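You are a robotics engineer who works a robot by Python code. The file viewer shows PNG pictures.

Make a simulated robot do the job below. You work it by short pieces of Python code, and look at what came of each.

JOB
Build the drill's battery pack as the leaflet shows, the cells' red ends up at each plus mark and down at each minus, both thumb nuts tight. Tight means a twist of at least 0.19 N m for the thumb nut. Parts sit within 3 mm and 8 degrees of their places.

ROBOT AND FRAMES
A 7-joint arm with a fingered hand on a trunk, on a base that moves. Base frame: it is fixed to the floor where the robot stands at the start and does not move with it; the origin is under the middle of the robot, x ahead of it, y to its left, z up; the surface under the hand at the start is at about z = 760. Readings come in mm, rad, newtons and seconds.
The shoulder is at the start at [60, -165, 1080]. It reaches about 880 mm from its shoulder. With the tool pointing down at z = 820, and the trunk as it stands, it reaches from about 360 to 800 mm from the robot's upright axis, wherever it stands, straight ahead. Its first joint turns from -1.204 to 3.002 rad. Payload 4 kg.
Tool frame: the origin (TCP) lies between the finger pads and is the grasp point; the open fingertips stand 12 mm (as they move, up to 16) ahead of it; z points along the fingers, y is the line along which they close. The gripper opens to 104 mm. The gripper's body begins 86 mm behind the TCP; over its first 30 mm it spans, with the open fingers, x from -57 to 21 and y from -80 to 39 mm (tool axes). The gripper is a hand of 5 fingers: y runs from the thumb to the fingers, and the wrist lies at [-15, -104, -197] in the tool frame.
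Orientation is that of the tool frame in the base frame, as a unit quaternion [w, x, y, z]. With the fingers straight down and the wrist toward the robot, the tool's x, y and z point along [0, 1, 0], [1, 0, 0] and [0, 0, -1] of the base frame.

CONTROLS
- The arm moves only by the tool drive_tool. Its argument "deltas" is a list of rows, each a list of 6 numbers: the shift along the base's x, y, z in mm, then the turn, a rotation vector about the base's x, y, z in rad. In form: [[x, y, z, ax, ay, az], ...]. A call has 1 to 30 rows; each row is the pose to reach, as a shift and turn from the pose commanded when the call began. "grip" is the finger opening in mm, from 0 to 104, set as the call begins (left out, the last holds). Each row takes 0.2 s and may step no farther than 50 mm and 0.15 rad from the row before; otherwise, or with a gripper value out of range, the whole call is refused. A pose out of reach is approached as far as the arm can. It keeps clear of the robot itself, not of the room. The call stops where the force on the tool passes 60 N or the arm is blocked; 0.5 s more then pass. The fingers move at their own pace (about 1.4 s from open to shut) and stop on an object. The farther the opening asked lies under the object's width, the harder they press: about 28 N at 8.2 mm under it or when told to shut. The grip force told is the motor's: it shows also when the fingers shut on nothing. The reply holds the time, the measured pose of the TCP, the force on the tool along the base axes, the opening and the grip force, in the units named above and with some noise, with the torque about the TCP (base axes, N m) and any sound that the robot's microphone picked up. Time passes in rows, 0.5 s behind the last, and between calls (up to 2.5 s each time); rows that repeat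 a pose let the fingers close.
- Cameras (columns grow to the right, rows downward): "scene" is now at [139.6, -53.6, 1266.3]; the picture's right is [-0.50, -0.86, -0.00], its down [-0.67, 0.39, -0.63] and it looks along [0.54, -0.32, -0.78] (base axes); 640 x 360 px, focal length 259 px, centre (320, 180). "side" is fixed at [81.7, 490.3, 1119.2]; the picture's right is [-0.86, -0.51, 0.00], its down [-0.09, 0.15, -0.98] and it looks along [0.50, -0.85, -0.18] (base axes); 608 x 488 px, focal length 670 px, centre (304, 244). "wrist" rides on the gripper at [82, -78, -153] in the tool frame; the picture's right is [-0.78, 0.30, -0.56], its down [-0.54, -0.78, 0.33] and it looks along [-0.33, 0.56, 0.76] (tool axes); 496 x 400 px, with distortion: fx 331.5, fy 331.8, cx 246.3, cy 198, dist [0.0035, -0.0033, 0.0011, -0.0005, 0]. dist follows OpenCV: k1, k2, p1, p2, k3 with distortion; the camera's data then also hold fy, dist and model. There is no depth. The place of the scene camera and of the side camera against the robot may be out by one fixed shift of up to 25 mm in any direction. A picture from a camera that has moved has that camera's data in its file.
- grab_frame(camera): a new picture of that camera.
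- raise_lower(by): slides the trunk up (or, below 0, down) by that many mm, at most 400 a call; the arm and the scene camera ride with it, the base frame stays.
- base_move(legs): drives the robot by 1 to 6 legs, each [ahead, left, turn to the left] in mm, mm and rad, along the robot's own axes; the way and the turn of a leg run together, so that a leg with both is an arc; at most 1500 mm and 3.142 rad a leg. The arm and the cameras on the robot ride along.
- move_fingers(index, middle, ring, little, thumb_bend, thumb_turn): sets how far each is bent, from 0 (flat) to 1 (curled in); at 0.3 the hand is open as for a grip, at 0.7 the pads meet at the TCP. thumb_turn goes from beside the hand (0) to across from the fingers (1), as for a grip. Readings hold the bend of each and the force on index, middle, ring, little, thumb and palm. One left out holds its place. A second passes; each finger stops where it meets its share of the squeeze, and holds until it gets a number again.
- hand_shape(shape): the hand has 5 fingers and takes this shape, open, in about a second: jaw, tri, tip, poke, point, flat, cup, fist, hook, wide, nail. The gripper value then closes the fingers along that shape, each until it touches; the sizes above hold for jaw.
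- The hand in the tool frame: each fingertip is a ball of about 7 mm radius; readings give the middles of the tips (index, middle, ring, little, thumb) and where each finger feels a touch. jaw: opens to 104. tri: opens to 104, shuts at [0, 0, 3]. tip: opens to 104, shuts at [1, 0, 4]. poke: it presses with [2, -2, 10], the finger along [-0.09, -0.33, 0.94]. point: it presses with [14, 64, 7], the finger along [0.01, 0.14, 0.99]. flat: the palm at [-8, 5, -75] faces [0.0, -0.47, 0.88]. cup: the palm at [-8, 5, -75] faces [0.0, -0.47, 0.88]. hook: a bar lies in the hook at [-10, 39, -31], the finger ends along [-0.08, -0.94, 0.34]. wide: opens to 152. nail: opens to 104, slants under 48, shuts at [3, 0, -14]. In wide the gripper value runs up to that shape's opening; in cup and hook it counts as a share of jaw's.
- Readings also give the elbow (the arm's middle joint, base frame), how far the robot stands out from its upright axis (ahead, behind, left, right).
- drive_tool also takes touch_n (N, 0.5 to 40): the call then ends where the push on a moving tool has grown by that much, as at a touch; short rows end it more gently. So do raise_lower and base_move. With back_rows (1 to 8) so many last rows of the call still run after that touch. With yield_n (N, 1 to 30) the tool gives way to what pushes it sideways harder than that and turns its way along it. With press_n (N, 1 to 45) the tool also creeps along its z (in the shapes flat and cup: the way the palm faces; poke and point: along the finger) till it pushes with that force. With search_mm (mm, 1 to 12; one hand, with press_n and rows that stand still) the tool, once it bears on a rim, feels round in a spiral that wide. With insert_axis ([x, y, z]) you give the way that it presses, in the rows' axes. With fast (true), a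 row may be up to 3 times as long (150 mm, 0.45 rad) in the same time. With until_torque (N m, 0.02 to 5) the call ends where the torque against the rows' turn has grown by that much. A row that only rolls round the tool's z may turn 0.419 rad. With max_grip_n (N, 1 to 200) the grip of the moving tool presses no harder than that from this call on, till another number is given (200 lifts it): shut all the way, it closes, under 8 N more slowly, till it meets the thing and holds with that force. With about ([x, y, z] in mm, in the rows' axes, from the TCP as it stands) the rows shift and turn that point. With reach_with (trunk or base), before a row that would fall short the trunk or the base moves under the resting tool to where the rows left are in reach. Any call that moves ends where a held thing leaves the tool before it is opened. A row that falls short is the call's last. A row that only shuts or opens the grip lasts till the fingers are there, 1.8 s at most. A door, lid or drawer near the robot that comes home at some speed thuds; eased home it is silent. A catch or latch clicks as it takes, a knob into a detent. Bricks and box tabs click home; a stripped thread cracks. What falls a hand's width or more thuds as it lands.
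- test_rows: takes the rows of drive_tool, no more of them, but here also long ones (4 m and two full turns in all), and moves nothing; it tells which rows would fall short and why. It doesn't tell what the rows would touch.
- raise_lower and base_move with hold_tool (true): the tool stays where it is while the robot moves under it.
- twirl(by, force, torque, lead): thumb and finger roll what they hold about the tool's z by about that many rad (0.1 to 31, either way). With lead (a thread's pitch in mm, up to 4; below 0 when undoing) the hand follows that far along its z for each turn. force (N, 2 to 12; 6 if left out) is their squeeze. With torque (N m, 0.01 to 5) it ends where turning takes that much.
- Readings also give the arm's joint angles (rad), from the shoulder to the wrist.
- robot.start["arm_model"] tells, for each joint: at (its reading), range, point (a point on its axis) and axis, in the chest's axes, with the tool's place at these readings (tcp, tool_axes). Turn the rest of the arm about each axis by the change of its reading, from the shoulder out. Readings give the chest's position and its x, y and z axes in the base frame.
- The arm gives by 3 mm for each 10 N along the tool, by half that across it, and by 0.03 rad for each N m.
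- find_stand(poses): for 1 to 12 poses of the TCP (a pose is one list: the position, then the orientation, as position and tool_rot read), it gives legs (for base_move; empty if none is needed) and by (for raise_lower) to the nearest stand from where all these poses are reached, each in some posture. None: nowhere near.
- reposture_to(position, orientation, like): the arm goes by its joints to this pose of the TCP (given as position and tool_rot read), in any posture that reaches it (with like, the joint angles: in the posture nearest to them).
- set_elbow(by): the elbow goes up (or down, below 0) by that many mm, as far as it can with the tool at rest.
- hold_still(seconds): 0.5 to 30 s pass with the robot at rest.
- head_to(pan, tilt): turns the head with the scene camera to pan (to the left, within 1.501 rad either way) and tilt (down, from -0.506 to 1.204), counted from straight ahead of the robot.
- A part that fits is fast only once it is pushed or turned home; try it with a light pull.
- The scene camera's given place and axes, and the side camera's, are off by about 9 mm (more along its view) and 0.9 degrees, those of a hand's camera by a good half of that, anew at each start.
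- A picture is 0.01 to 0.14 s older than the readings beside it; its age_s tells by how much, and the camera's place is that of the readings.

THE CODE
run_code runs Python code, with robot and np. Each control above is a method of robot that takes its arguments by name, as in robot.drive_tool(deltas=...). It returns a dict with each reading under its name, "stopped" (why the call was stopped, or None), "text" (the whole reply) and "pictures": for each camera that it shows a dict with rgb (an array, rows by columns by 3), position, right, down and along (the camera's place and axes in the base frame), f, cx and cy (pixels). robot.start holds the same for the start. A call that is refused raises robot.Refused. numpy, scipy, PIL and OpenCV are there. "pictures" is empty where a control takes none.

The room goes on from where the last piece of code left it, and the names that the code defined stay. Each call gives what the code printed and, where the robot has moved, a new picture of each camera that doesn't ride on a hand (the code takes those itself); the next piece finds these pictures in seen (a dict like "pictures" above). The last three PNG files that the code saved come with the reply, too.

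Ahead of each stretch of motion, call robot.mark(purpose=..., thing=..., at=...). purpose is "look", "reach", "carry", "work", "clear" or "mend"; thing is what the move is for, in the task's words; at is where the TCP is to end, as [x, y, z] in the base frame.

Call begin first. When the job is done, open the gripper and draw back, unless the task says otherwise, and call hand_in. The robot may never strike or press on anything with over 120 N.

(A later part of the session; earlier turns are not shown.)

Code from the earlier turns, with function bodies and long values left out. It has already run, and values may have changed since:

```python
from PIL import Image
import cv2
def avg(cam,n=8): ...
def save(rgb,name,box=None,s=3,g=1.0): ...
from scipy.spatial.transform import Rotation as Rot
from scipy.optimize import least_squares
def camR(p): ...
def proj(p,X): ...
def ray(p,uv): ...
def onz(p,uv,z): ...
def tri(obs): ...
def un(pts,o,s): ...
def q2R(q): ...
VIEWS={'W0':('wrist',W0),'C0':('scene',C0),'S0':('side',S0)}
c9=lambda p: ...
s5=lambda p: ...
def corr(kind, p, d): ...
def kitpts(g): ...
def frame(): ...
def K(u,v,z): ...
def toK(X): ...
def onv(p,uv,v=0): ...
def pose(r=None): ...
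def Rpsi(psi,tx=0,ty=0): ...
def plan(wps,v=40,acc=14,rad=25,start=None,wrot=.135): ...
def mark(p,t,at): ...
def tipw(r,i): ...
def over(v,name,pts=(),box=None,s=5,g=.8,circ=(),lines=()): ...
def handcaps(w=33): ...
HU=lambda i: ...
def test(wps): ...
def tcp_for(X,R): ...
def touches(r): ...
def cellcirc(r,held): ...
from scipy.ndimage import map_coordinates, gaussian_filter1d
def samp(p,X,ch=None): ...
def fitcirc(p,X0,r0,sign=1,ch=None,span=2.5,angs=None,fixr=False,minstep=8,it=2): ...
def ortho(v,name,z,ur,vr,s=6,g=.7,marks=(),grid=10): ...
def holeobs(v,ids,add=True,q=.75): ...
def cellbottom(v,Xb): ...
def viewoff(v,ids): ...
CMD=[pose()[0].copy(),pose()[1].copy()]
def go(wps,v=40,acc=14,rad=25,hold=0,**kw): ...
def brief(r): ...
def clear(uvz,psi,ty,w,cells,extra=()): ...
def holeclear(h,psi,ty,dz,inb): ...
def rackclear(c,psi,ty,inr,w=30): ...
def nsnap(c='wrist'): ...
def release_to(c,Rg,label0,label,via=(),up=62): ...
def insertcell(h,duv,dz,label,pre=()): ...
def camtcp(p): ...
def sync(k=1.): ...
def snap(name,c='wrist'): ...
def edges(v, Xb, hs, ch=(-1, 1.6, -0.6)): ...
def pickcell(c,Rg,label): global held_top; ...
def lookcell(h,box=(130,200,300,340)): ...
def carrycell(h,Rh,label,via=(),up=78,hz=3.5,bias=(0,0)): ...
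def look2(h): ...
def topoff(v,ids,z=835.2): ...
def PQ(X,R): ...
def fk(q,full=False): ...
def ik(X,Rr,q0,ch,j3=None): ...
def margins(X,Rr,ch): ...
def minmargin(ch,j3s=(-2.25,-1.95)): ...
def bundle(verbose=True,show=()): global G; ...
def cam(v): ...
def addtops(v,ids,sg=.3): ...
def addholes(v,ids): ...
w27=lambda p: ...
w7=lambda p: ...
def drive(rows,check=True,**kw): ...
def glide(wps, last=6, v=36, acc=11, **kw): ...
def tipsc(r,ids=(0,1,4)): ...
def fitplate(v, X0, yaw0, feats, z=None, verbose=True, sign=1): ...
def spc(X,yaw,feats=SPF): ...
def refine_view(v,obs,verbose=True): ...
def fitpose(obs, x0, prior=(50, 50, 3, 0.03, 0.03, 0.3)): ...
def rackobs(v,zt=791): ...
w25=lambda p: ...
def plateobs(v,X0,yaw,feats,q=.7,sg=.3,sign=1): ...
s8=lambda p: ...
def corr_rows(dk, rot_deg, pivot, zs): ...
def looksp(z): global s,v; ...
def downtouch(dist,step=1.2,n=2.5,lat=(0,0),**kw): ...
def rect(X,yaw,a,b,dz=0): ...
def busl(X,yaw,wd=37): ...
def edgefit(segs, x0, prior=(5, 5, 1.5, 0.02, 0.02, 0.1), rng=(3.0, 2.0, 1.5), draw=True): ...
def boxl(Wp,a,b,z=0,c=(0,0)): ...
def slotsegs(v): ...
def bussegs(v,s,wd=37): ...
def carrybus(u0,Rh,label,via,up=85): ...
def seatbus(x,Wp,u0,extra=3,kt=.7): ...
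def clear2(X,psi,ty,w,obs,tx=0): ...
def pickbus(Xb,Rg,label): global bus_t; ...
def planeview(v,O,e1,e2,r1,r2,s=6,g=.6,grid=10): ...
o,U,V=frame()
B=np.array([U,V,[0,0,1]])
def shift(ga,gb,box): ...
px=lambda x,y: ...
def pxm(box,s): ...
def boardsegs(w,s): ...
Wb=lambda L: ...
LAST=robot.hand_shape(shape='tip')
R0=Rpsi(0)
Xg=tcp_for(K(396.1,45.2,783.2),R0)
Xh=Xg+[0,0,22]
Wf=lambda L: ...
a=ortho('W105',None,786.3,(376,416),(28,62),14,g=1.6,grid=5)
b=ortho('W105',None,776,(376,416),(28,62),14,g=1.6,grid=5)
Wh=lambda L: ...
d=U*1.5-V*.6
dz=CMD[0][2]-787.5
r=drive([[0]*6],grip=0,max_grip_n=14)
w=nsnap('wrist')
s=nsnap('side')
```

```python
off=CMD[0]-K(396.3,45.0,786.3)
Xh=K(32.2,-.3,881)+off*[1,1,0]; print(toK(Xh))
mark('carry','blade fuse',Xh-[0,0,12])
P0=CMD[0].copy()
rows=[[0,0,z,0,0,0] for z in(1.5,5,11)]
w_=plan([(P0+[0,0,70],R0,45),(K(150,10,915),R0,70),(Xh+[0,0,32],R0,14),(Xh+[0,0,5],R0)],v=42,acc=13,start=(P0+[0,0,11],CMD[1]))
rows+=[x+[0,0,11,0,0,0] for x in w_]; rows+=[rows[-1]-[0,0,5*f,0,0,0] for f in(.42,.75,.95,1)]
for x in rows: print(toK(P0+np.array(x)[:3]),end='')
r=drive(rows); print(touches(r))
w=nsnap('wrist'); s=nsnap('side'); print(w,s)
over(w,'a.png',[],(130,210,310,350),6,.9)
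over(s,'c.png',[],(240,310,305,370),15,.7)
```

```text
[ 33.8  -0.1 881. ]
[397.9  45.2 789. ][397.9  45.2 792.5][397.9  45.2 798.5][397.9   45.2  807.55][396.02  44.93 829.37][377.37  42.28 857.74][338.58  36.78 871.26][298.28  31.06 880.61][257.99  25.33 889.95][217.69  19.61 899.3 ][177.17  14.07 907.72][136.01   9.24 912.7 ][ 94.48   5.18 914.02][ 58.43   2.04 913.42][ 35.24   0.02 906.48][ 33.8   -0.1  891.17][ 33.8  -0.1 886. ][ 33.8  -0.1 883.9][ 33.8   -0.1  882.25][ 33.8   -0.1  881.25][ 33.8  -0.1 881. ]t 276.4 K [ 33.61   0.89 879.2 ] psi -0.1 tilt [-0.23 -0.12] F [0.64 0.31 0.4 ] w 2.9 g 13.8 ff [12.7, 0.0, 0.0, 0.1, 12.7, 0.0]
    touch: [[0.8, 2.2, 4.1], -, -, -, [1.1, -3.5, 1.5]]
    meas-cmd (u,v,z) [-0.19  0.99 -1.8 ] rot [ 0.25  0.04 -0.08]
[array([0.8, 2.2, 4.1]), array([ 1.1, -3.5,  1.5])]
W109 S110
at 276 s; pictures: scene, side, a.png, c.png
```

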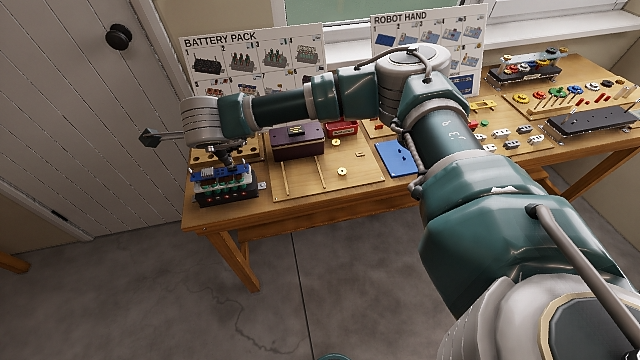

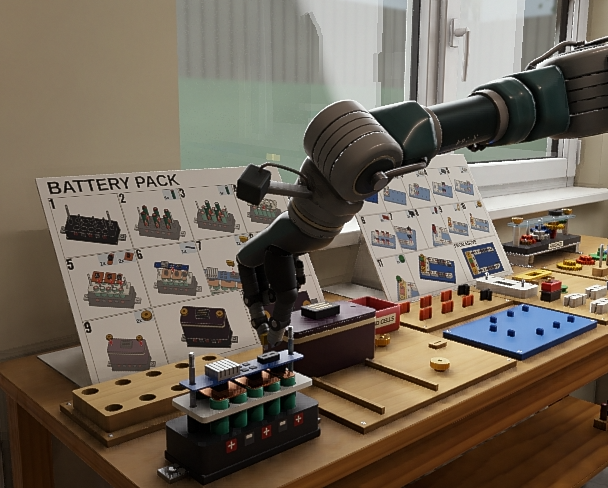

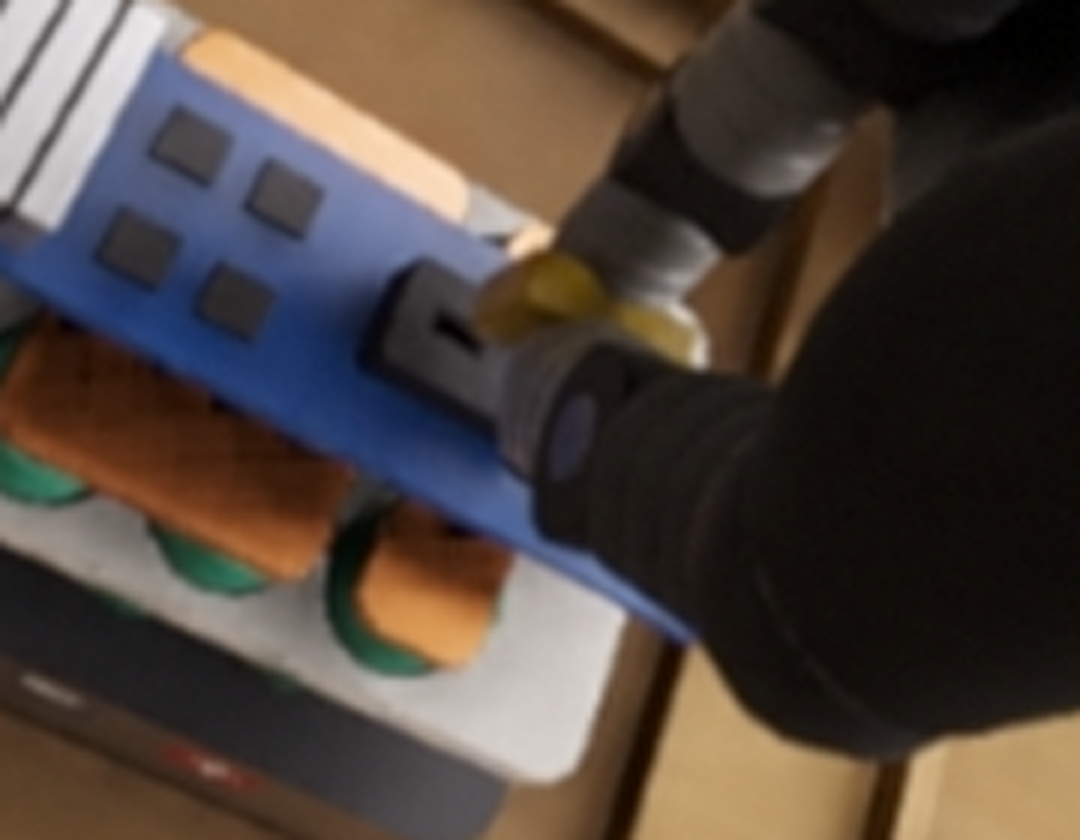

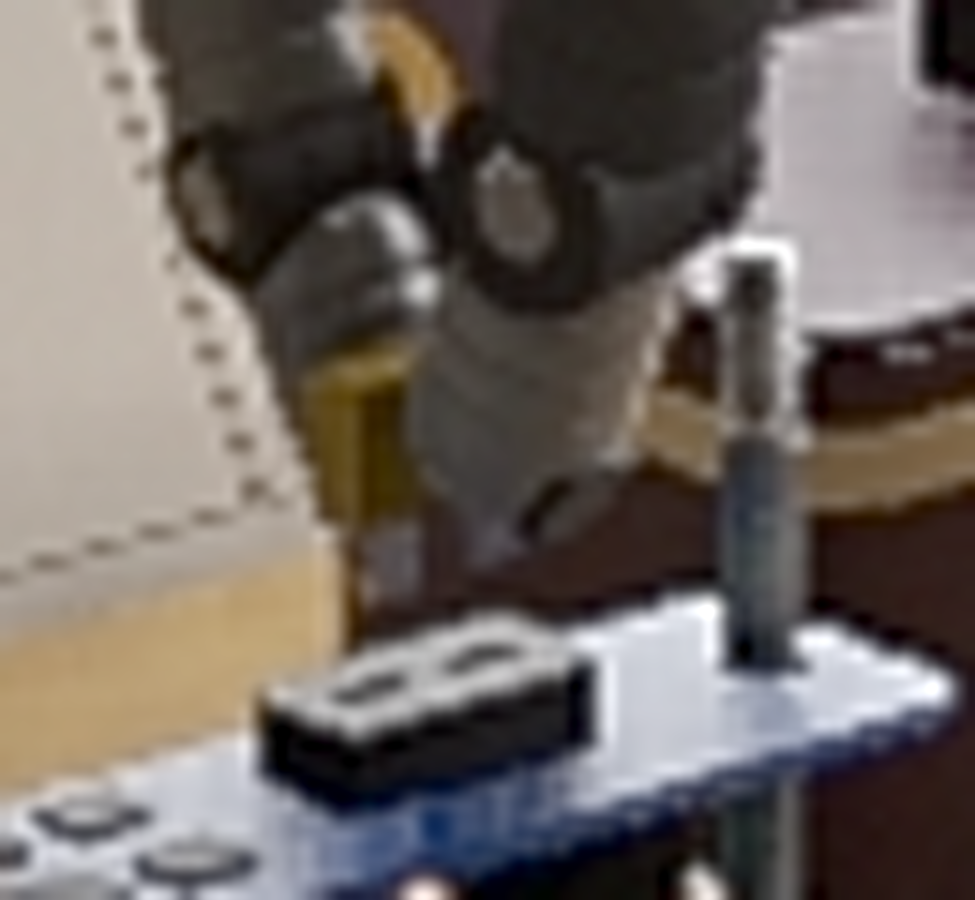

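```python
def avgsnap(c,n=6):
    v=nsnap(c); k,p=VIEWS[v]; A=np.asarray(p['rgb'],float).copy()
    for i in range(n-1): A+=np.asarray(robot.grab_frame(camera=c)['pictures'][c]['rgb'],float)
    p=dict(p); p['rgb']=np.round(A/n).astype(np.uint8); VIEWS[v]=(k,p); return v
w=avgsnap('wrist'); s=avgsnap('side'); print(w,s)
over(w,'a.png',[],(185,240,260,290),14,.6)
over(s,'c.png',[],(254,326,286,364),26,.55)
ortho('W103','b.png',850.3,(-20,50),(-18,18),14,g=.6,grid=5)
print(rackobs(w))
```

```text
W111 S112
[('k0', array([144.35,  51.08]), 0.35), ('k1', array([181.29,  79.5 ]), 0.35), ('k2', array([215.16, 105.53]), 0.35), ('k4', array([275.2 , 151.83]), 0.35), ('k5', array([112.12,  87.93]), 0.35), ('k6', array([154.68, 117.75]), 0.35), ('k7', array([193.36, 144.84]), 0.35), ('k8', array([228.73, 169.66]), 0.35)]
at 276 s; pictures: a.png, c.png, b.png
```

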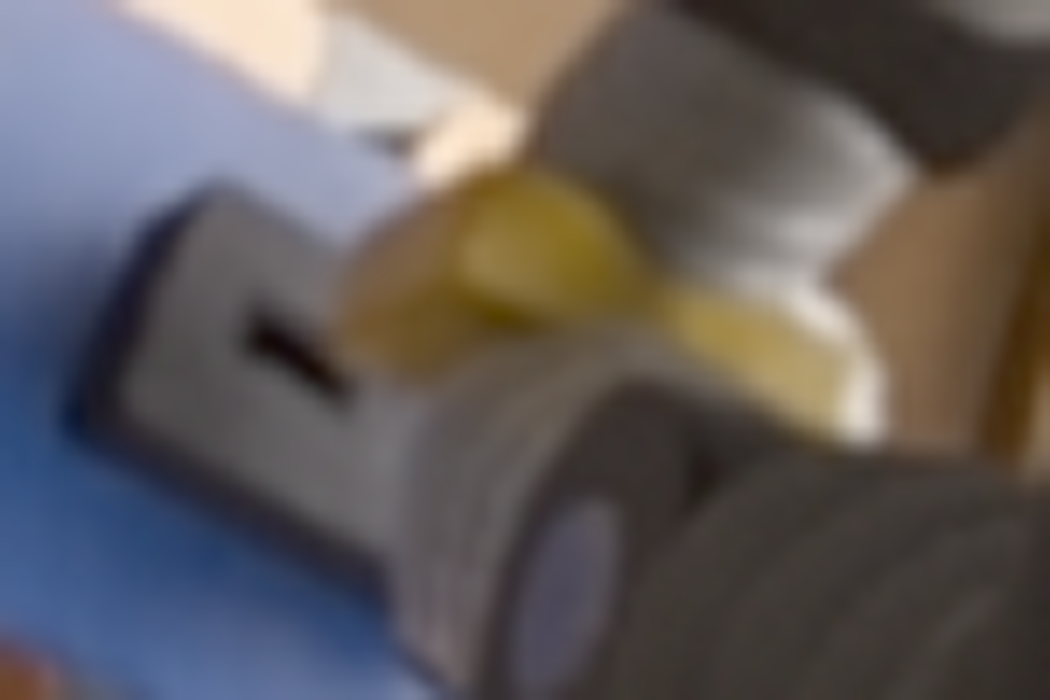

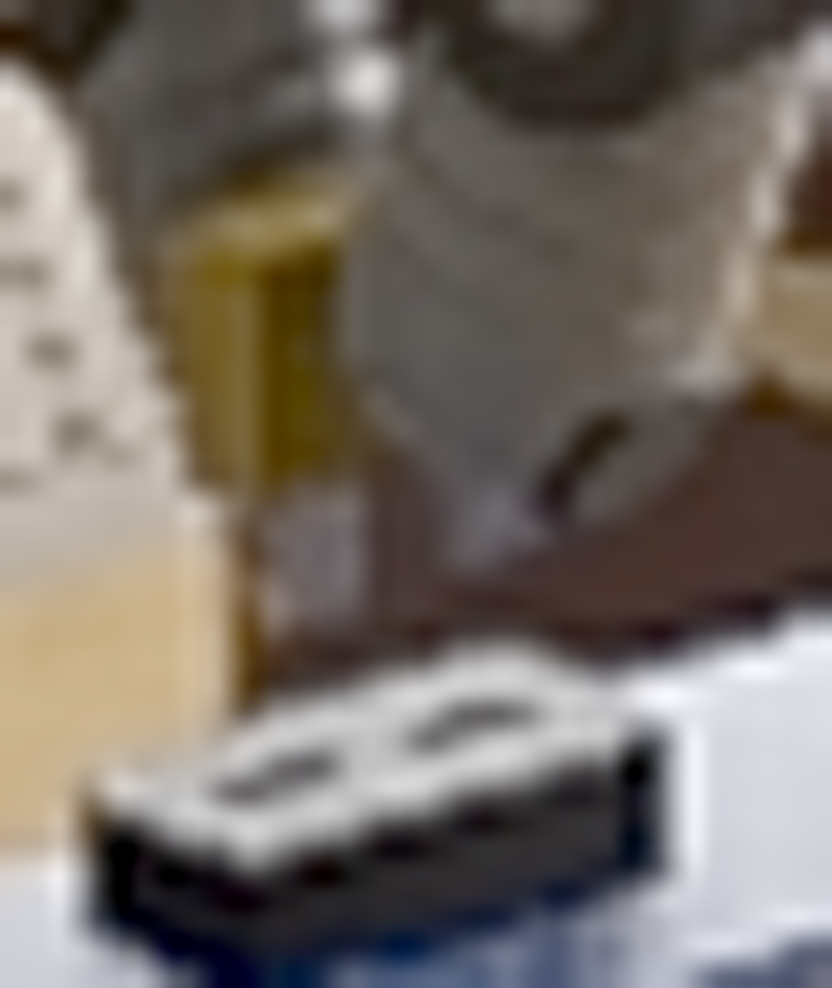

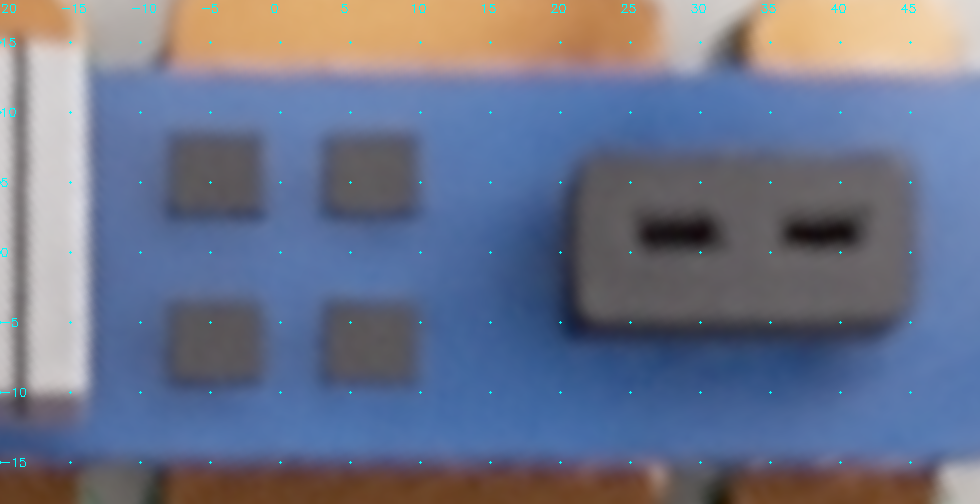

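```python
pa=pxm((185,240),14); pb=pxm((254,326),26); p6=pxm((130,210),6)
chips=[K(-4.7,5.6,850.3),K(6.5,5.5,850.3),K(-4.7,-6.3,850.3),K(6.5,-6.4,850.3)]
refine_view('W111',rackobs('W111')+[(K(27.18,-.32,856.53),pa(296,360),.2)]+[(X,p6(*q),.4) for X,q in zip(chips,[(192,143),(286,197),(139,245),(236,301)])])
def fusefit(obs,x0,H0=11.,L0=6.):
    cs={v:cam(v) for v,*_ in obs}
    W=lambda x,L:K(0,0,0)+(x[:3]+Rot.from_rotvec(x[3:6]).apply(L))@B
    def loc(x,q): return np.array([q[0],q[1],{0:0,1:-x[6],2:-x[6]-x[7]}[q[2]]])
    x0=np.r_[x0,H0,L0]
    f=lambda x:np.r_[np.ravel([(proj(cs[v],W(x,loc(x,q)))[0]-uv)/s for v,q,uv,s in obs]),(x-x0)/np.array([5,5,5,.1,.05,.04,.7,1.5])]
    s=least_squares(f,x0,x_scale=[1,1,1,.01,.01,.01,1,1],loss='soft_l1',f_scale=1.5);x=s.x
    print('top',x[:3],'rot',np.degrees(x[3:6]),'H,L',x[6:],'res',np.round(np.linalg.norm(s.fun[:-8].reshape(-1,2),axis=1),1),'sd',np.sqrt(np.diag(np.linalg.inv(s.jac.T@s.jac)))*[1,1,1,57,57,57,1,1])
    print('leg tips',[toK(W(x,loc(x,(a,0,2)))) for a in(-5,5)])
    return x,(lambda L:W(x,np.array(L,float)))
a_,b_=9.3,2.6
obs=[('W111',(-a_,-b_,0),pa(455,255),.7),('W111',(-a_,-b_,1),pa(333,332),.7),('W111',(-a_,b_,0),pa(510,155),.9),('W111',(-a_,b_,1),pa(378,232),1),('W111',(a_,b_,0),pa(858,345),.9),('W111',(a_,-b_,0),pa(828,445),1),
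     ('S112',(-a_,-b_,0),pb(256,258),.4),('S112',(-a_,-b_,1),pb(262,500),.4),('S112',(-a_,b_,0),pb(168,232),.6),('S112',(-5,0,2),pb(315,628),.35),('S112',(5,0,2),pb(495,562),.7)]
x,Wp=fusefit(obs,[32.2,0,880,0,0,0])
def fuselines(Wp,H,L): 
    out=[boxl(Wp,19,5.4),boxl(Wp,19,5.4,-H)]+[[Wp((i*9.5,j*2.7,0)),Wp((i*9.5,j*2.7,-H))] for i in(-1,1) for j in(-1,1)]
    return out+[[Wp((c-2.5,0,-H)),Wp((c-2.5,0,-H-L)),Wp((c+2.5,0,-H-L)),Wp((c+2.5,0,-H))] for c in(-5,5)]
Ws=lambda L:K(32.2+L[0],-.32+L[1],856.53)
sl=[boxl(Ws,5.8,2.2,0,(c,0)) for c in(-5,5)]+[boxl(Ws,24,12)]
over('W111','a.png',[],(185,240,260,290),14,.6,lines=fuselines(Wp,*x[6:])+sl)
over('S112','c.png',[],(254,326,286,364),26,.55,lines=fuselines(Wp,*x[6:])+sl)
```

```text
W111 view shift [-0.97 -0.08 -0.16] rot [ 0.07 -0.12  0.02] res [0.5 0.3 0.3 2.4 0.3 0.2 0.3 0.2 1.9 0.9 1.2 0.9 0.3]
top [ 32.03  -0.71 880.66] rot [-4.74 -0.78  1.84] H,L [10.43  6.64] res [1.1 0.2 1.1 0.9 1.  1.6 1.1 0.5 0.5 0.4 0.3] sd [0.36 0.41 0.57 2.19 1.6  1.34 0.44 0.56]
leg tips [array([ 27.28,  -2.28, 863.59]), array([ 37.28,  -1.96, 863.71])]
at 276 s; pictures: a.png, c.png
```

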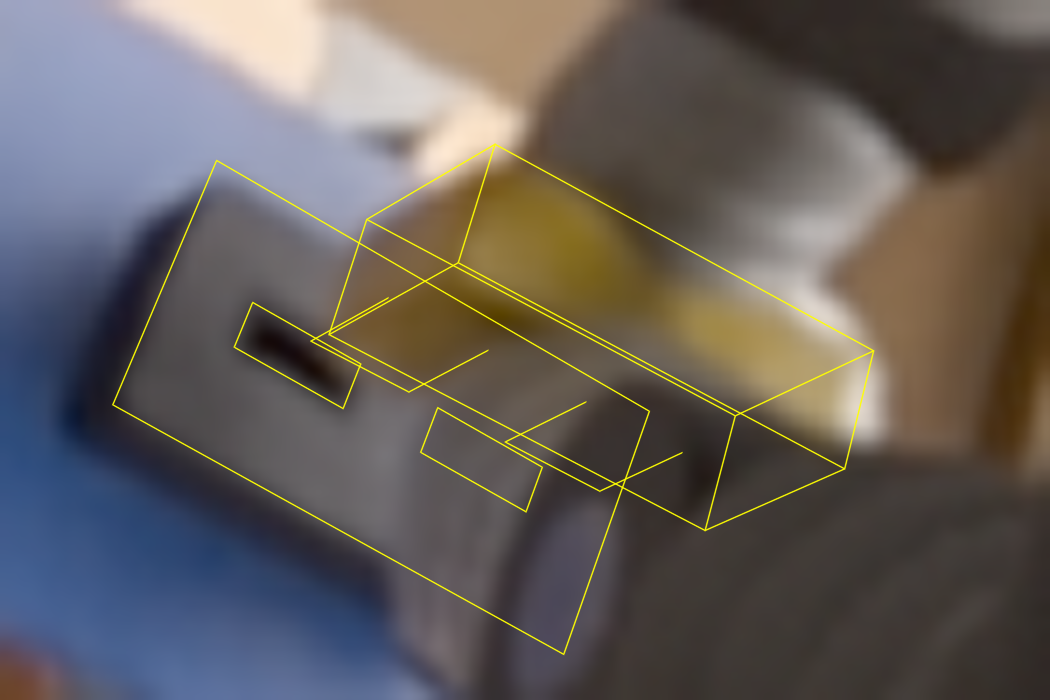

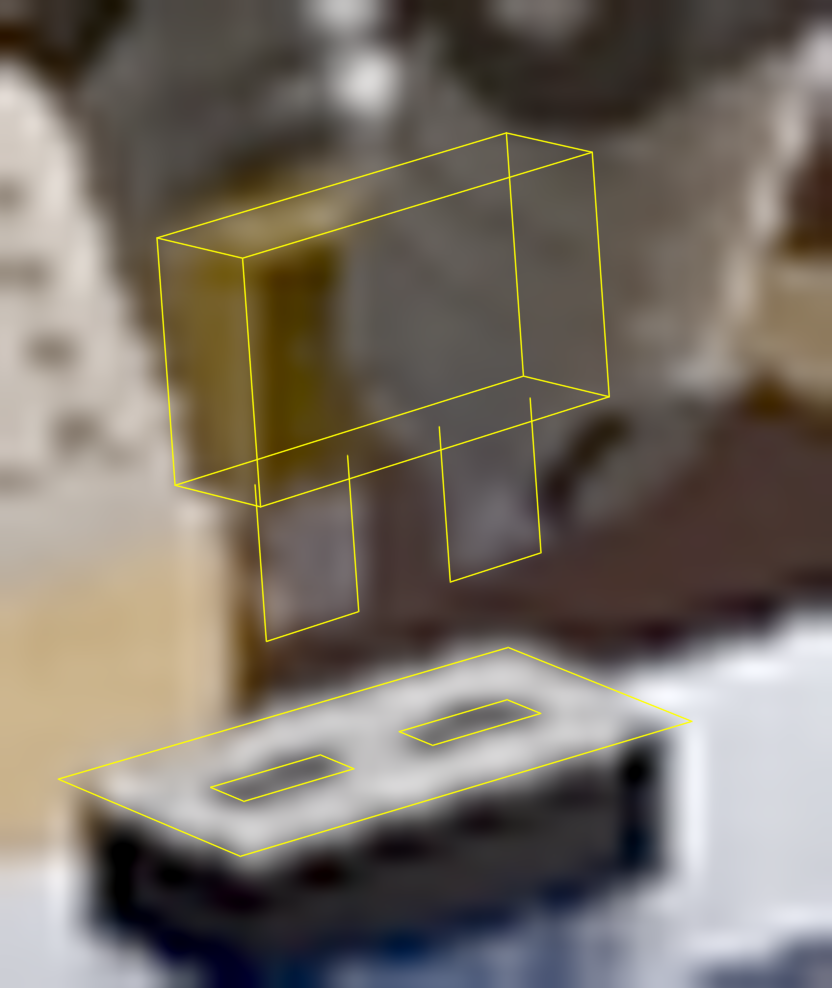

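```python
pc=pxm((175,245),14); pd=pxm((422,328),28)
obs0=[('W105',(-a_,-b_,0),pc(383,305),.7),('W105',(-a_,-b_,1),pc(280,348),.7),('W105',(-a_,b_,0),pc(425,205),.9),('W105',(-a_,b_,1),pc(320,255),1),('W105',(a_,b_,0),pc(768,385),.9),('W105',(a_,-b_,0),pc(728,503),1),('W105',(a_,-b_,1),pc(612,540),1),
     ('S106',(-a_,b_,0),pd(310,250),.5),('S106',(-a_,b_,1),pd(315,412),.5),('S106',(a_,-b_,0),pd(586,195),.5),('S106',(a_,-b_,1),pd(580,365),.6)]
x0_,Wp0=fusefit(obs0,[396.5,45,786.3,0,0,0])
def lab(v,box,s,name):
    im=np.asarray(cam(v)['rgb'])[box[1]:box[3],box[0]:box[2]].astype(np.float32)
    g=np.sqrt(im.mean(2)); g=cv2.resize(g,None,fx=s,fy=s,interpolation=cv2.INTER_CUBIC); lo,hi=np.percentile(g,[3,80]); g=np.clip((g-lo)/(hi-lo),0,1)
    c=(im[...,0]+im[...,1]-2*im[...,2])/(im.sum(2)+10); c=cv2.resize(c,None,fx=s,fy=s,interpolation=cv2.INTER_CUBIC); c=np.clip((c-c.min())/(c.max()-c.min()),0,1)
    Image.fromarray((np.hstack([g,c])*255).astype(np.uint8)).save(name)
lab('W111',(197,246,232,278),18,'a.png'); lab('S112',(257,330,279,360),26,'b.png')
```

```text
top [397.12  45.34 786.18] rot [-0.83  0.01  0.6 ] H,L [10.22  6.  ] res [0.2 0.5 0.4 0.5 0.5 0.4 0.5 0.6 1.2 0.9 0.7] sd [0.33 0.35 0.6  2.39 1.58 1.2  0.6  1.5 ]
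leg tips [array([392.12,  45.05, 769.95]), array([402.12,  45.16, 769.95])]
at 276 s; pictures: a.png, b.png
```

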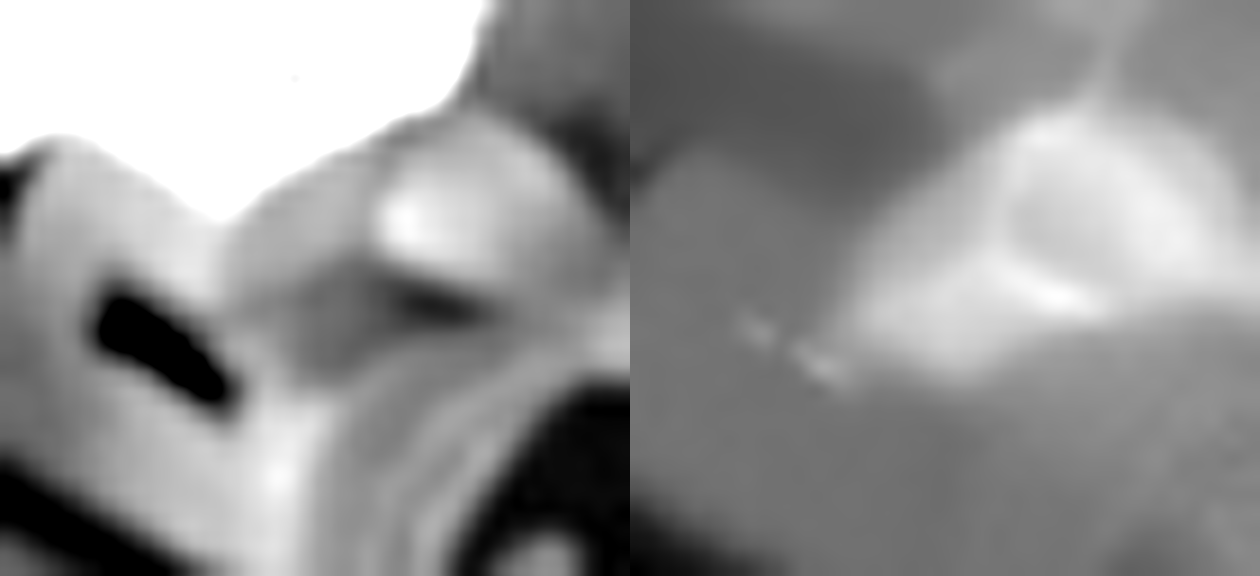

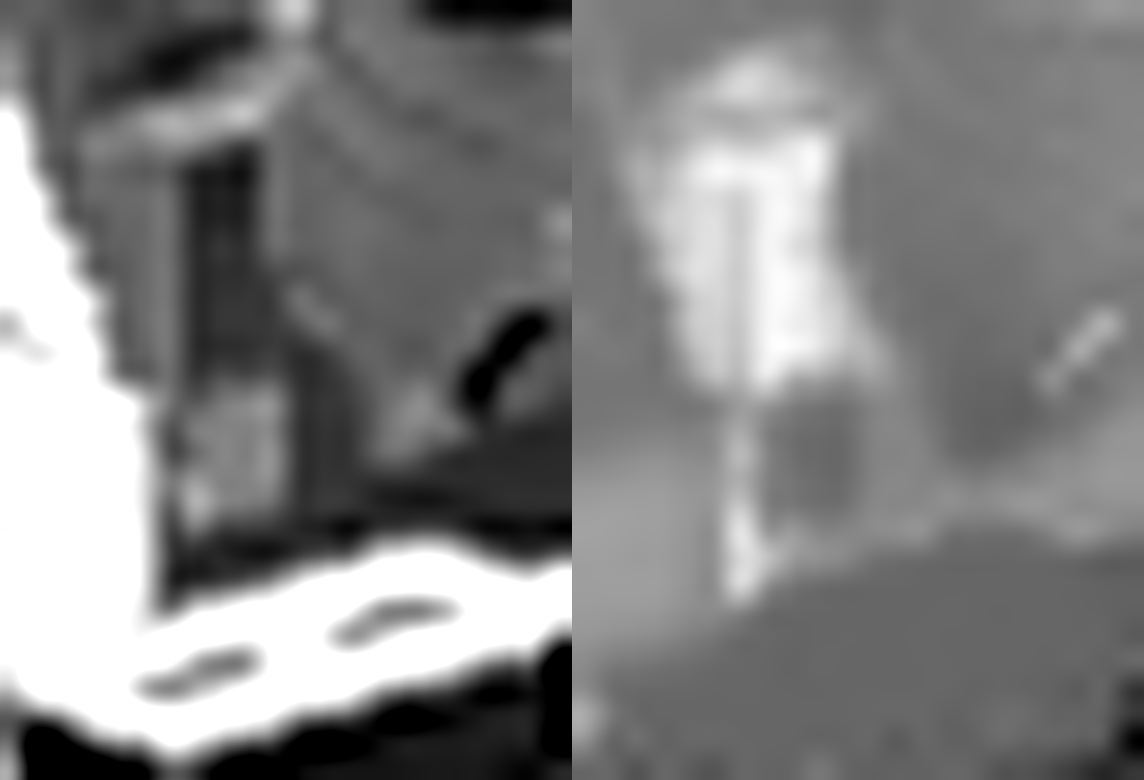

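```python
z0=CMD[0][2]
mark('work','blade fuse',CMD[0]+V*1-[0,0,13.7])
rows=corr_rows((-.1,1.55,0),(3.0,.3,-1.0),K(32.25,-2,863.6),[.8,2.5,4.2,5.5,6.4,7.3,8.2,9.1,10,11])
r=drive(rows,touch_n=2.5); print('down',z0-CMD[0][2],touches(r))
w=avgsnap('wrist',3); s=avgsnap('side',3); print(w,s)
over(w,'a.png',[],(185,240,260,290),14,.6)
over(s,'c.png',[],(254,326,286,364),26,.55)
```

```text
t 278.8 K [ 33.64   0.8  872.4 ] psi -1.0 tilt [-0.35  2.98] F [-0.16  0.16 -0.6 ] w 2.9 g 13.9 ff [13.4, 0.0, 0.0, 0.1, 12.7, 0.0]
    touch: [[0.9, 2.2, 3.9], -, -, -, [1.3, -3.6, 3.0]]
    stopped in row 9: the force on the tool changed by as much as was asked; the commanded pose now lies on the row's line, as far along as the tool got
    meas-cmd (u,v,z) [-0.17  0.29  0.  ] rot [ 0.08 -0.    0.01]
down 8.600000000000023 [array([0.9, 2.2, 3.9]), array([ 1.3, -3.6,  3. ])]
W113 S114
at 279 s; pictures: scene, side, a.png, c.png
```

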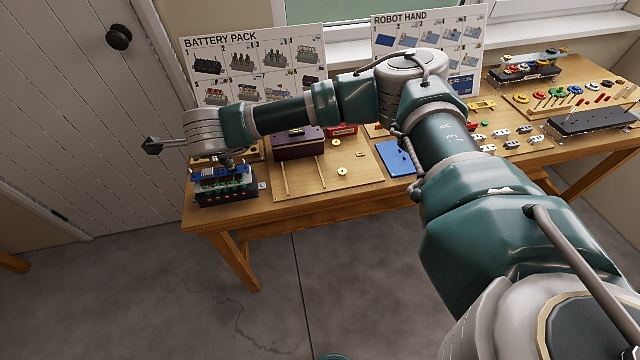

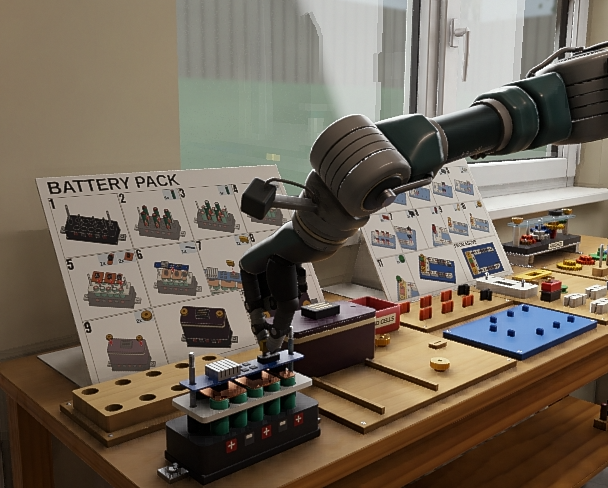

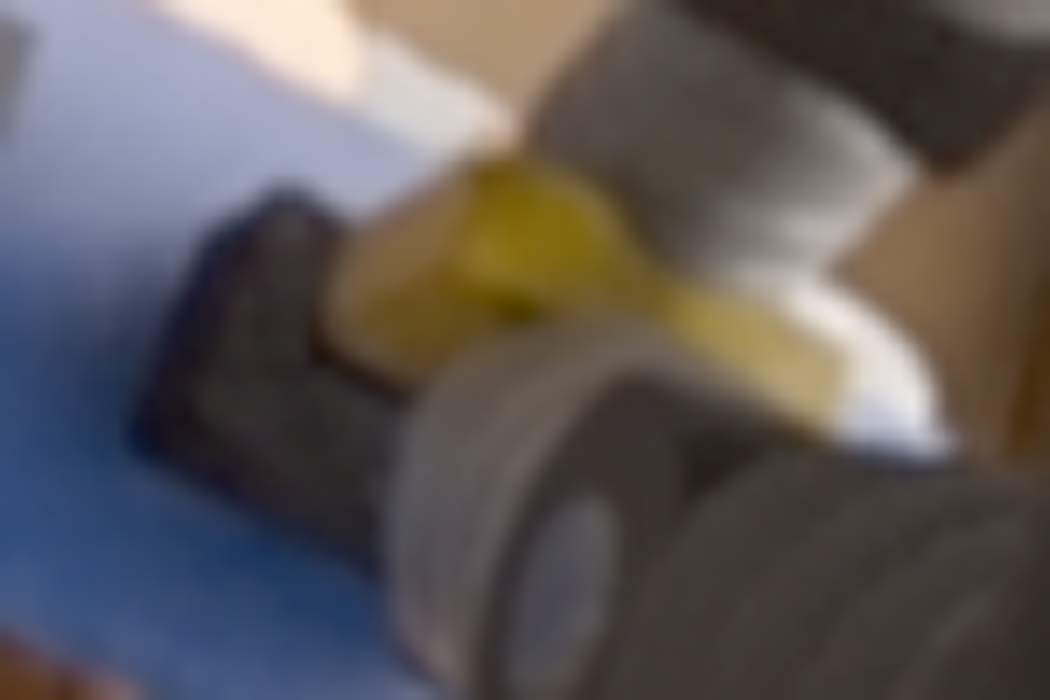

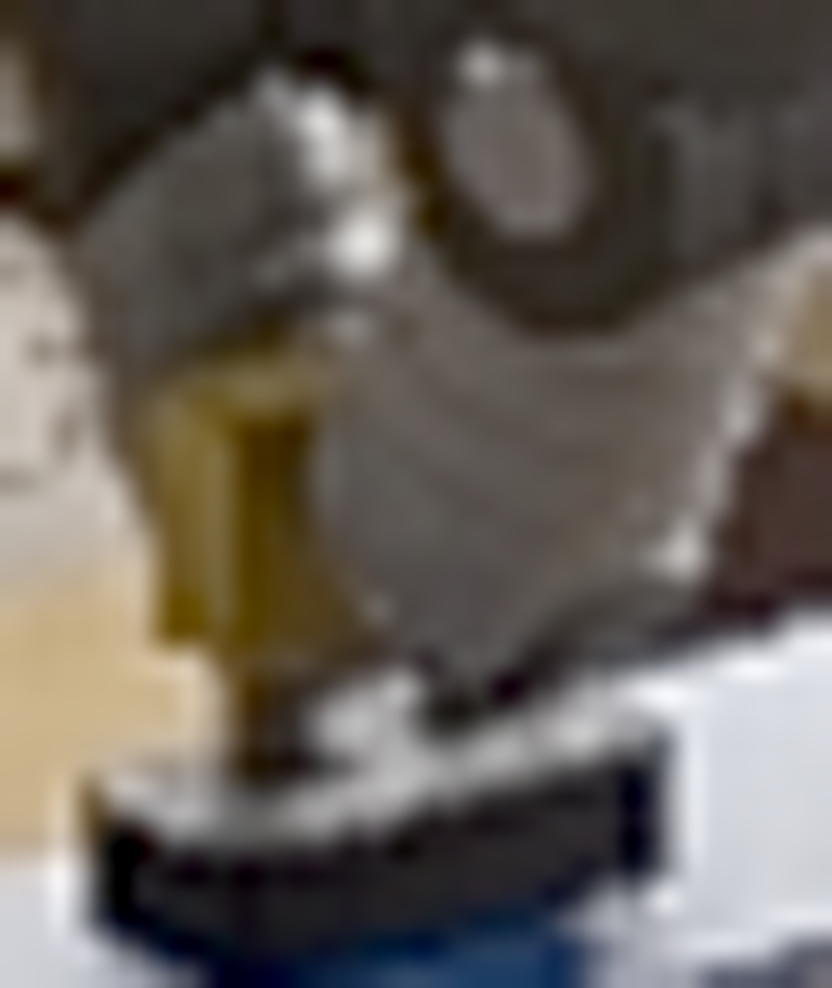

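```python
print(LAST['text'][:330])
def chipobs(v):
    out=[]
    for X in chips:
        p=cam(v); c=toK(X)
        for it in range(3):
            t=np.arange(-4.6,4.61,.2); uu,vv=np.meshgrid(t,t); Q=K(c[0],c[1],c[2])+uu[...,None]*U+vv[...,None]*V
            I=samp(p,Q,(-1,0,1)); lo,hi=np.percentile(I,[15,85]); m=np.clip(((lo+hi)/2-I)/(hi-lo)*2+.5,0,1); c[0]+=(m*uu).sum()/m.sum(); c[1]+=(m*vv).sum()/m.sum()
        out.append((X,proj(p,K(*c))[0],.3))
    return out
chips=[onz(cam('W103'),uv,850.3) for X,uv,_ in chipobs('W103')]; print([toK(c) for c in chips])
for v in('W111','W113'):
    refine_view(v,[o_ for o_ in rackobs(v) if o_[0]!='k4']+chipobs(v))
x,Wp=fusefit(obs,[32.2,0,880,0,0,0],10.2,6.3)
obs2=[('W113',(-a_,-b_,0),pa(455,250),.7),('W113',(-a_,-b_,1),pa(328,330),.7),('W113',(-a_,b_,0),pa(508,148),.9),('W113',(-a_,b_,1),pa(372,230),1),('W113',(a_,b_,0),pa(855,345),.9),('W113',(a_,-b_,0),pa(825,445),1),
     ('S114',(-a_,-b_,0),pb(234,425),.4),('S114',(-a_,-b_,1),pb(234,662),.4),('S114',(-a_,b_,0),pb(150,400),.6),('S114',(-a_,b_,1),pb(156,642),.4)]
x,Wp=fusefit(obs2,[32.2,0,874,0,0,0],10.2,6.3)
over('W113','a.png',[],(185,240,260,290),14,.5,lines=fuselines(Wp,*x[6:])+sl)
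over('S114','c.png',[],(254,326,286,364),26,.55,lines=fuselines(Wp,*x[6:])+sl)
lab('W113',(192,246,227,278),18,'b.png')
```

```text
time: 278.8
position: [456.8, -93.0, 872.4]
tool_rot: [0.019, 0.812, 0.583, 0.018]
wrist_force: [0.2, 0.1, -0.6]
moment: [0.03, 0.02, -0.01]
width: 2.9
grip_force: 13.9
shape: tip
bend: [0.7, 1.0, 1.0, 1.0, 0.67, 1.0]
finger forces: [13.4, 0.0, 0.0, 0.1, 12.7, 0.0]
fingertips: [[1.1, 6.1, 3.9], [-9.1, -2.0, -58.6], [-25.6, -4.4,
[array([ -4.69,   5.42, 850.3 ]), array([  6.4 ,   5.39, 850.3 ]), array([ -4.74,  -6.44, 850.3 ]), array([  6.4 ,  -6.44, 850.3 ])]
W111 view shift [-0.66 -0.01 -0.12] rot [ 0.05 -0.02 -0.02] res [0.5 0.5 0.2 0.4 0.3 0.2 0.4 0.5 0.6 0.3 0.2]
W113 view shift [-0.94  0.47  0.51] rot [ 0.07 -0.01 -0.  ] res [0.5 0.5 0.3 0.3 0.4 0.5 0.6 0.3 0.4 0.2]
top [ 32.03  -0.78 880.54] rot [-5.05 -0.46  1.9 ] H,L [10.18  6.75] res [1.  0.2 1.2 0.9 0.8 1.6 1.  0.1 0.6 0.3 0.3] sd [0.35 0.4  0.55 2.18 1.57 1.34 0.4  0.54]
leg tips [array([ 27.19,  -2.43, 863.65]), array([ 37.19,  -2.1 , 863.71])]
top [ 31.5   -0.09 873.23] rot [-3.71  0.64  0.96] H,L [10.07  6.3 ] res [1.1 0.5 1.1 0.7 0.6 1.4 1.1 0.3 0.5 0.4] sd [0.36 0.4  0.55 2.37 1.77 1.39 0.39 1.5 ]
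leg tips [array([ 26.33,  -1.23, 856.96]), array([ 36.33,  -1.07, 856.84])]
at 279 s; pictures: a.png, c.png, b.png
```

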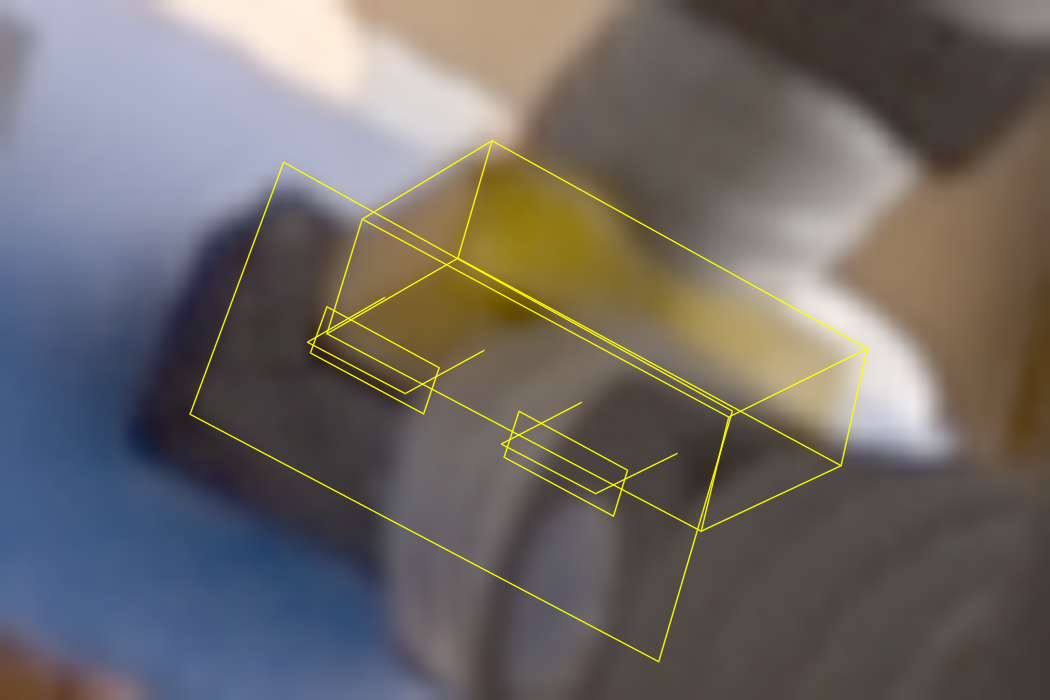

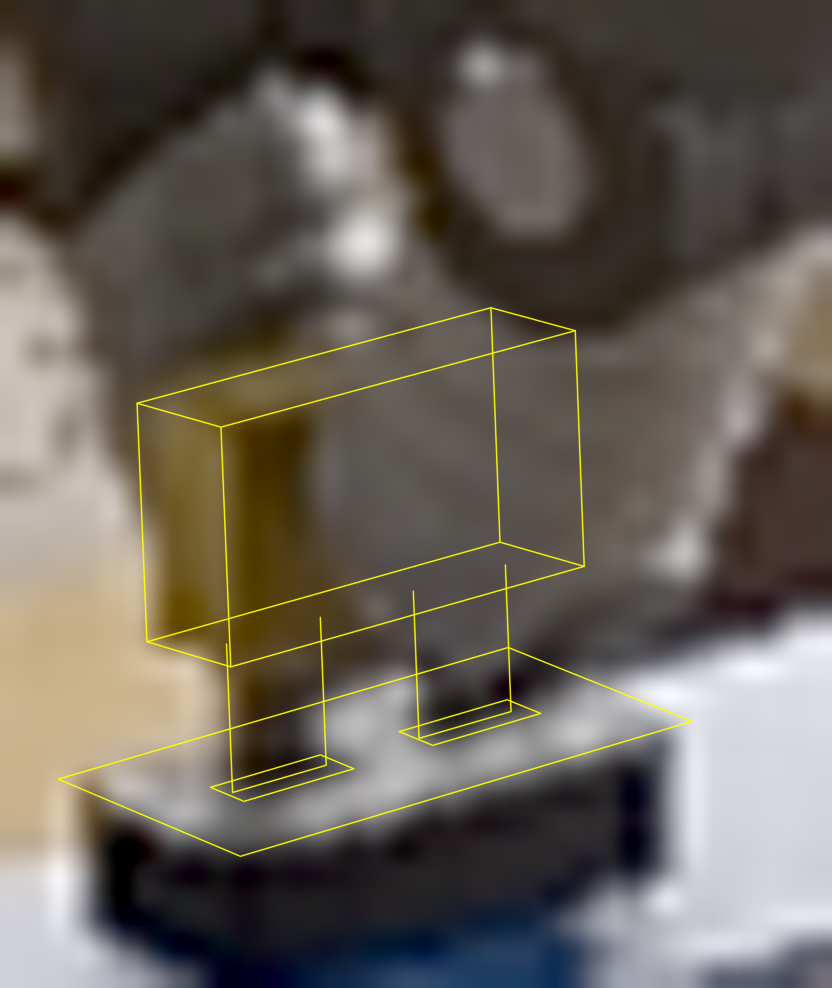

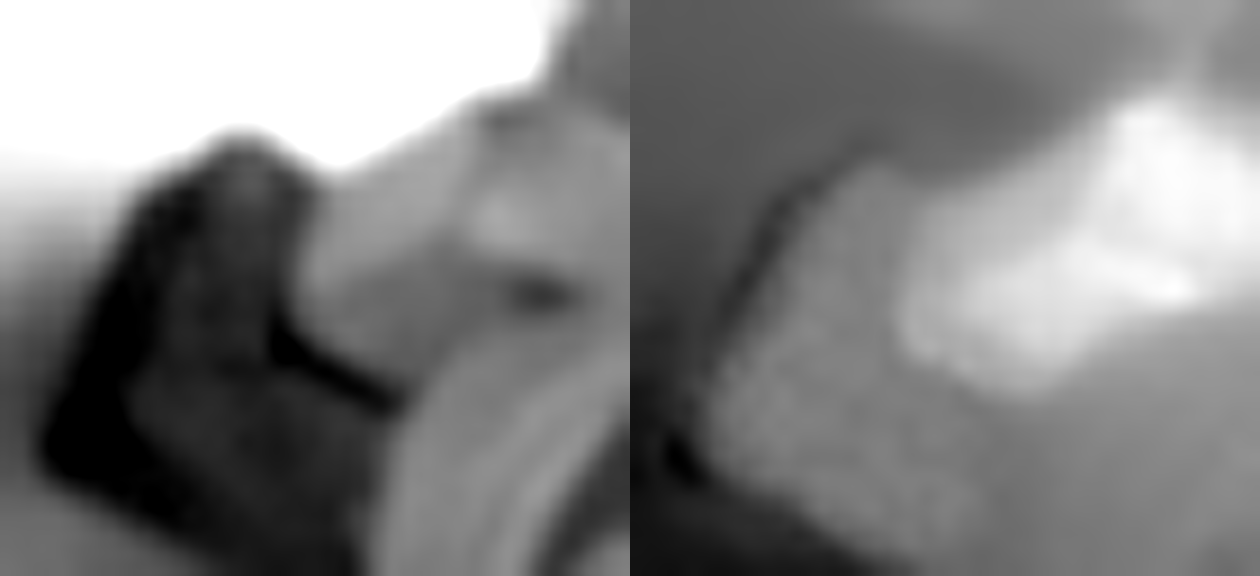

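```python
a=ortho('W113',None,863.1,(14,46),(-10,10),18,g=.6,grid=2); b=ortho('W113',None,873.2,(14,46),(-10,10),18,g=.6,grid=2)
c=ortho('W113',None,856.53,(14,46),(-10,10),18,g=.4,grid=2); d=ortho('W111',None,856.53,(14,46),(-10,10),18,g=.5,grid=2)
Image.fromarray(np.vstack([np.hstack([a,b]),np.hstack([c,d])])).save('a.png')
def prof(v,z,a,b,ch,n=7,wid=None):
    a=np.array(a,float);b=np.array(b,float);t=np.linspace(0,1,81);d=b-a;nr=np.array([-d[1],d[0]])/np.linalg.norm(d)
    Q=np.array([[K(*(a+d*x+nr*k),z) for x in t] for k in np.linspace(-wid,wid,n)]); I=samp(cam(v),Q,ch).mean(0)
    g=gaussian_filter1d(I,2,order=1); j=np.abs(g[3:-3]).argmax()+3; return a+d*t[j]
Y=(1,1,-2); Lm=(1,1,1)
for ch in(Y,Lm):
    print('W113 bottom left u',prof('W113',863.1,(20,-1),(24,-1),ch,wid=1),'front v',prof('W113',863.1,(25,-5.5),(25,-1.8),ch,wid=1),'top right',prof('W113',873.2,(39,1),(43,1),ch,wid=.8))
    print('W105 bottom left u',prof('W105',776.1,(385.5,45),(389.5,45),ch,wid=1),'front v',prof('W105',776.1,(391,40),(391,43.7),ch,wid=1),'top right',prof('W105',786.2,(404.5,46),(408.5,46),ch,wid=.8))
print('slot W111',prof('W111',856.53,(22.5,-.3),(26.5,-.3),Lm,wid=.4),prof('W111',856.53,(26.5,-3.5),(26.5,-.3),Lm,wid=.8),prof('W111',856.53,(25.7,-.3),(25.7,2.5),Lm,wid=.4))
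print('slot W113',prof('W113',856.53,(22.5,-.7),(25.2,-.7),Lm,wid=.3),prof('W113',856.53,(26.5,-3.5),(26.5,-.7),Lm,wid=.8))
```

```text
W113 bottom left u [21.7 -1. ] front v [25.   -3.33] top right [40.75  1.  ]
W105 bottom left u [388.95  45.  ] front v [391.    42.13] top right [406.5  46. ]
W113 bottom left u [21.65 -1.  ] front v [25.  -3.7] top right [40.35  1.  ]
W105 bottom left u [387.7  45. ] front v [391.    41.76] top right [405.8  46. ]
slot W111 [24.7 -0.3] [26.5  -1.42] [25.7  1.1]
slot W113 [24.46 -0.7 ] [26.5  -0.84]
at 279 s; pictures: a.png
```

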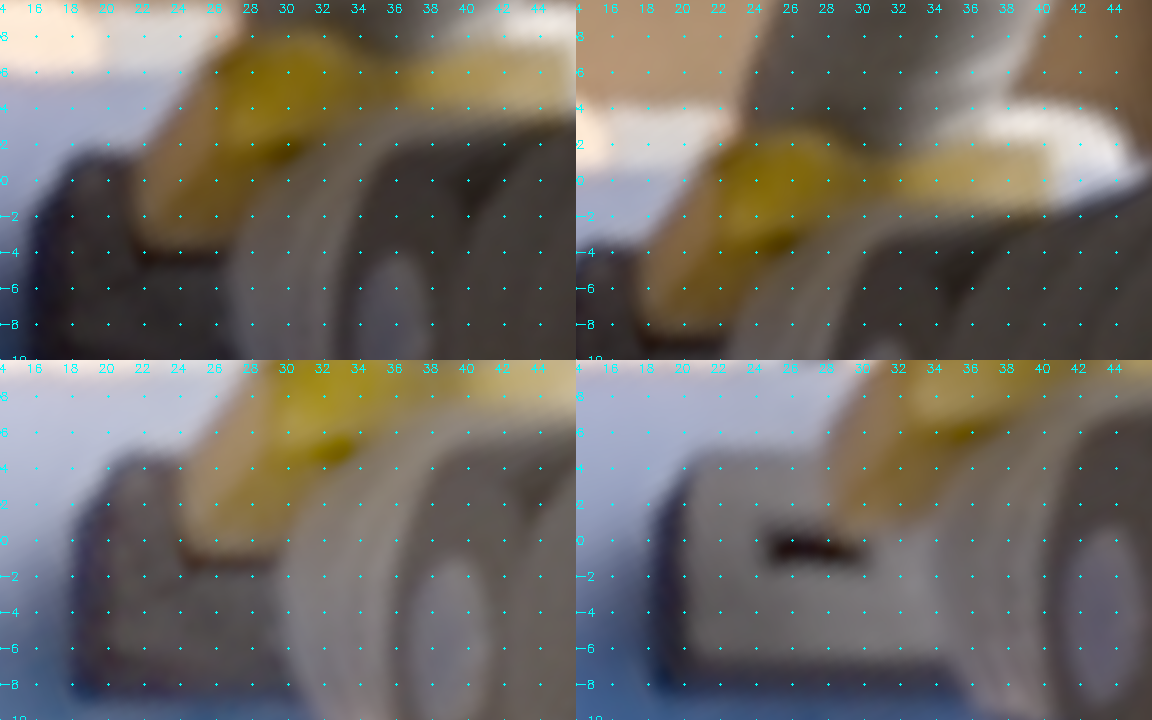

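```python
z0=CMD[0][2]
rows=corr_rows((.9,.55,0),(.8,0,-.4),K(31.3,-.9,856.6),[-.3,-.1,.6,1.4,2.3,3.3,4.3,5.2])
r=drive(rows,touch_n=3.5); print('down',z0-CMD[0][2],touches(r))
w=avgsnap('wrist',3); s=avgsnap('side',3); print(w,s)
over(w,'a.png',[],(185,240,260,290),14,.6)
over(s,'c.png',[],(254,326,286,364),26,.55)
```

```text
t 280.6 K [ 34.     1.33 871.9 ] psi -1.7 tilt [-0.29  3.8 ] F [ 0.47 -0.48  0.4 ] w 2.6 g 13.8 ff [12.8, 0.1, 0.0, 0.1, 12.9, 0.1]
    touch: [[1.3, 0.7, 3.3], -, -, -, [0.0, -5.3, 1.6]]
    stopped in row 7: the force on the tool changed by as much as was asked; the commanded pose now lies on the row's line, as far along as the tool got
    meas-cmd (u,v,z) [-0.73  0.51  0.  ] rot [ 0.05 -0.02 -0.26]
down 0.5 [array([1.3, 0.7, 3.3]), array([ 0. , -5.3,  1.6])]
W115 S116
at 281 s; pictures: scene, side, a.png, c.png
```

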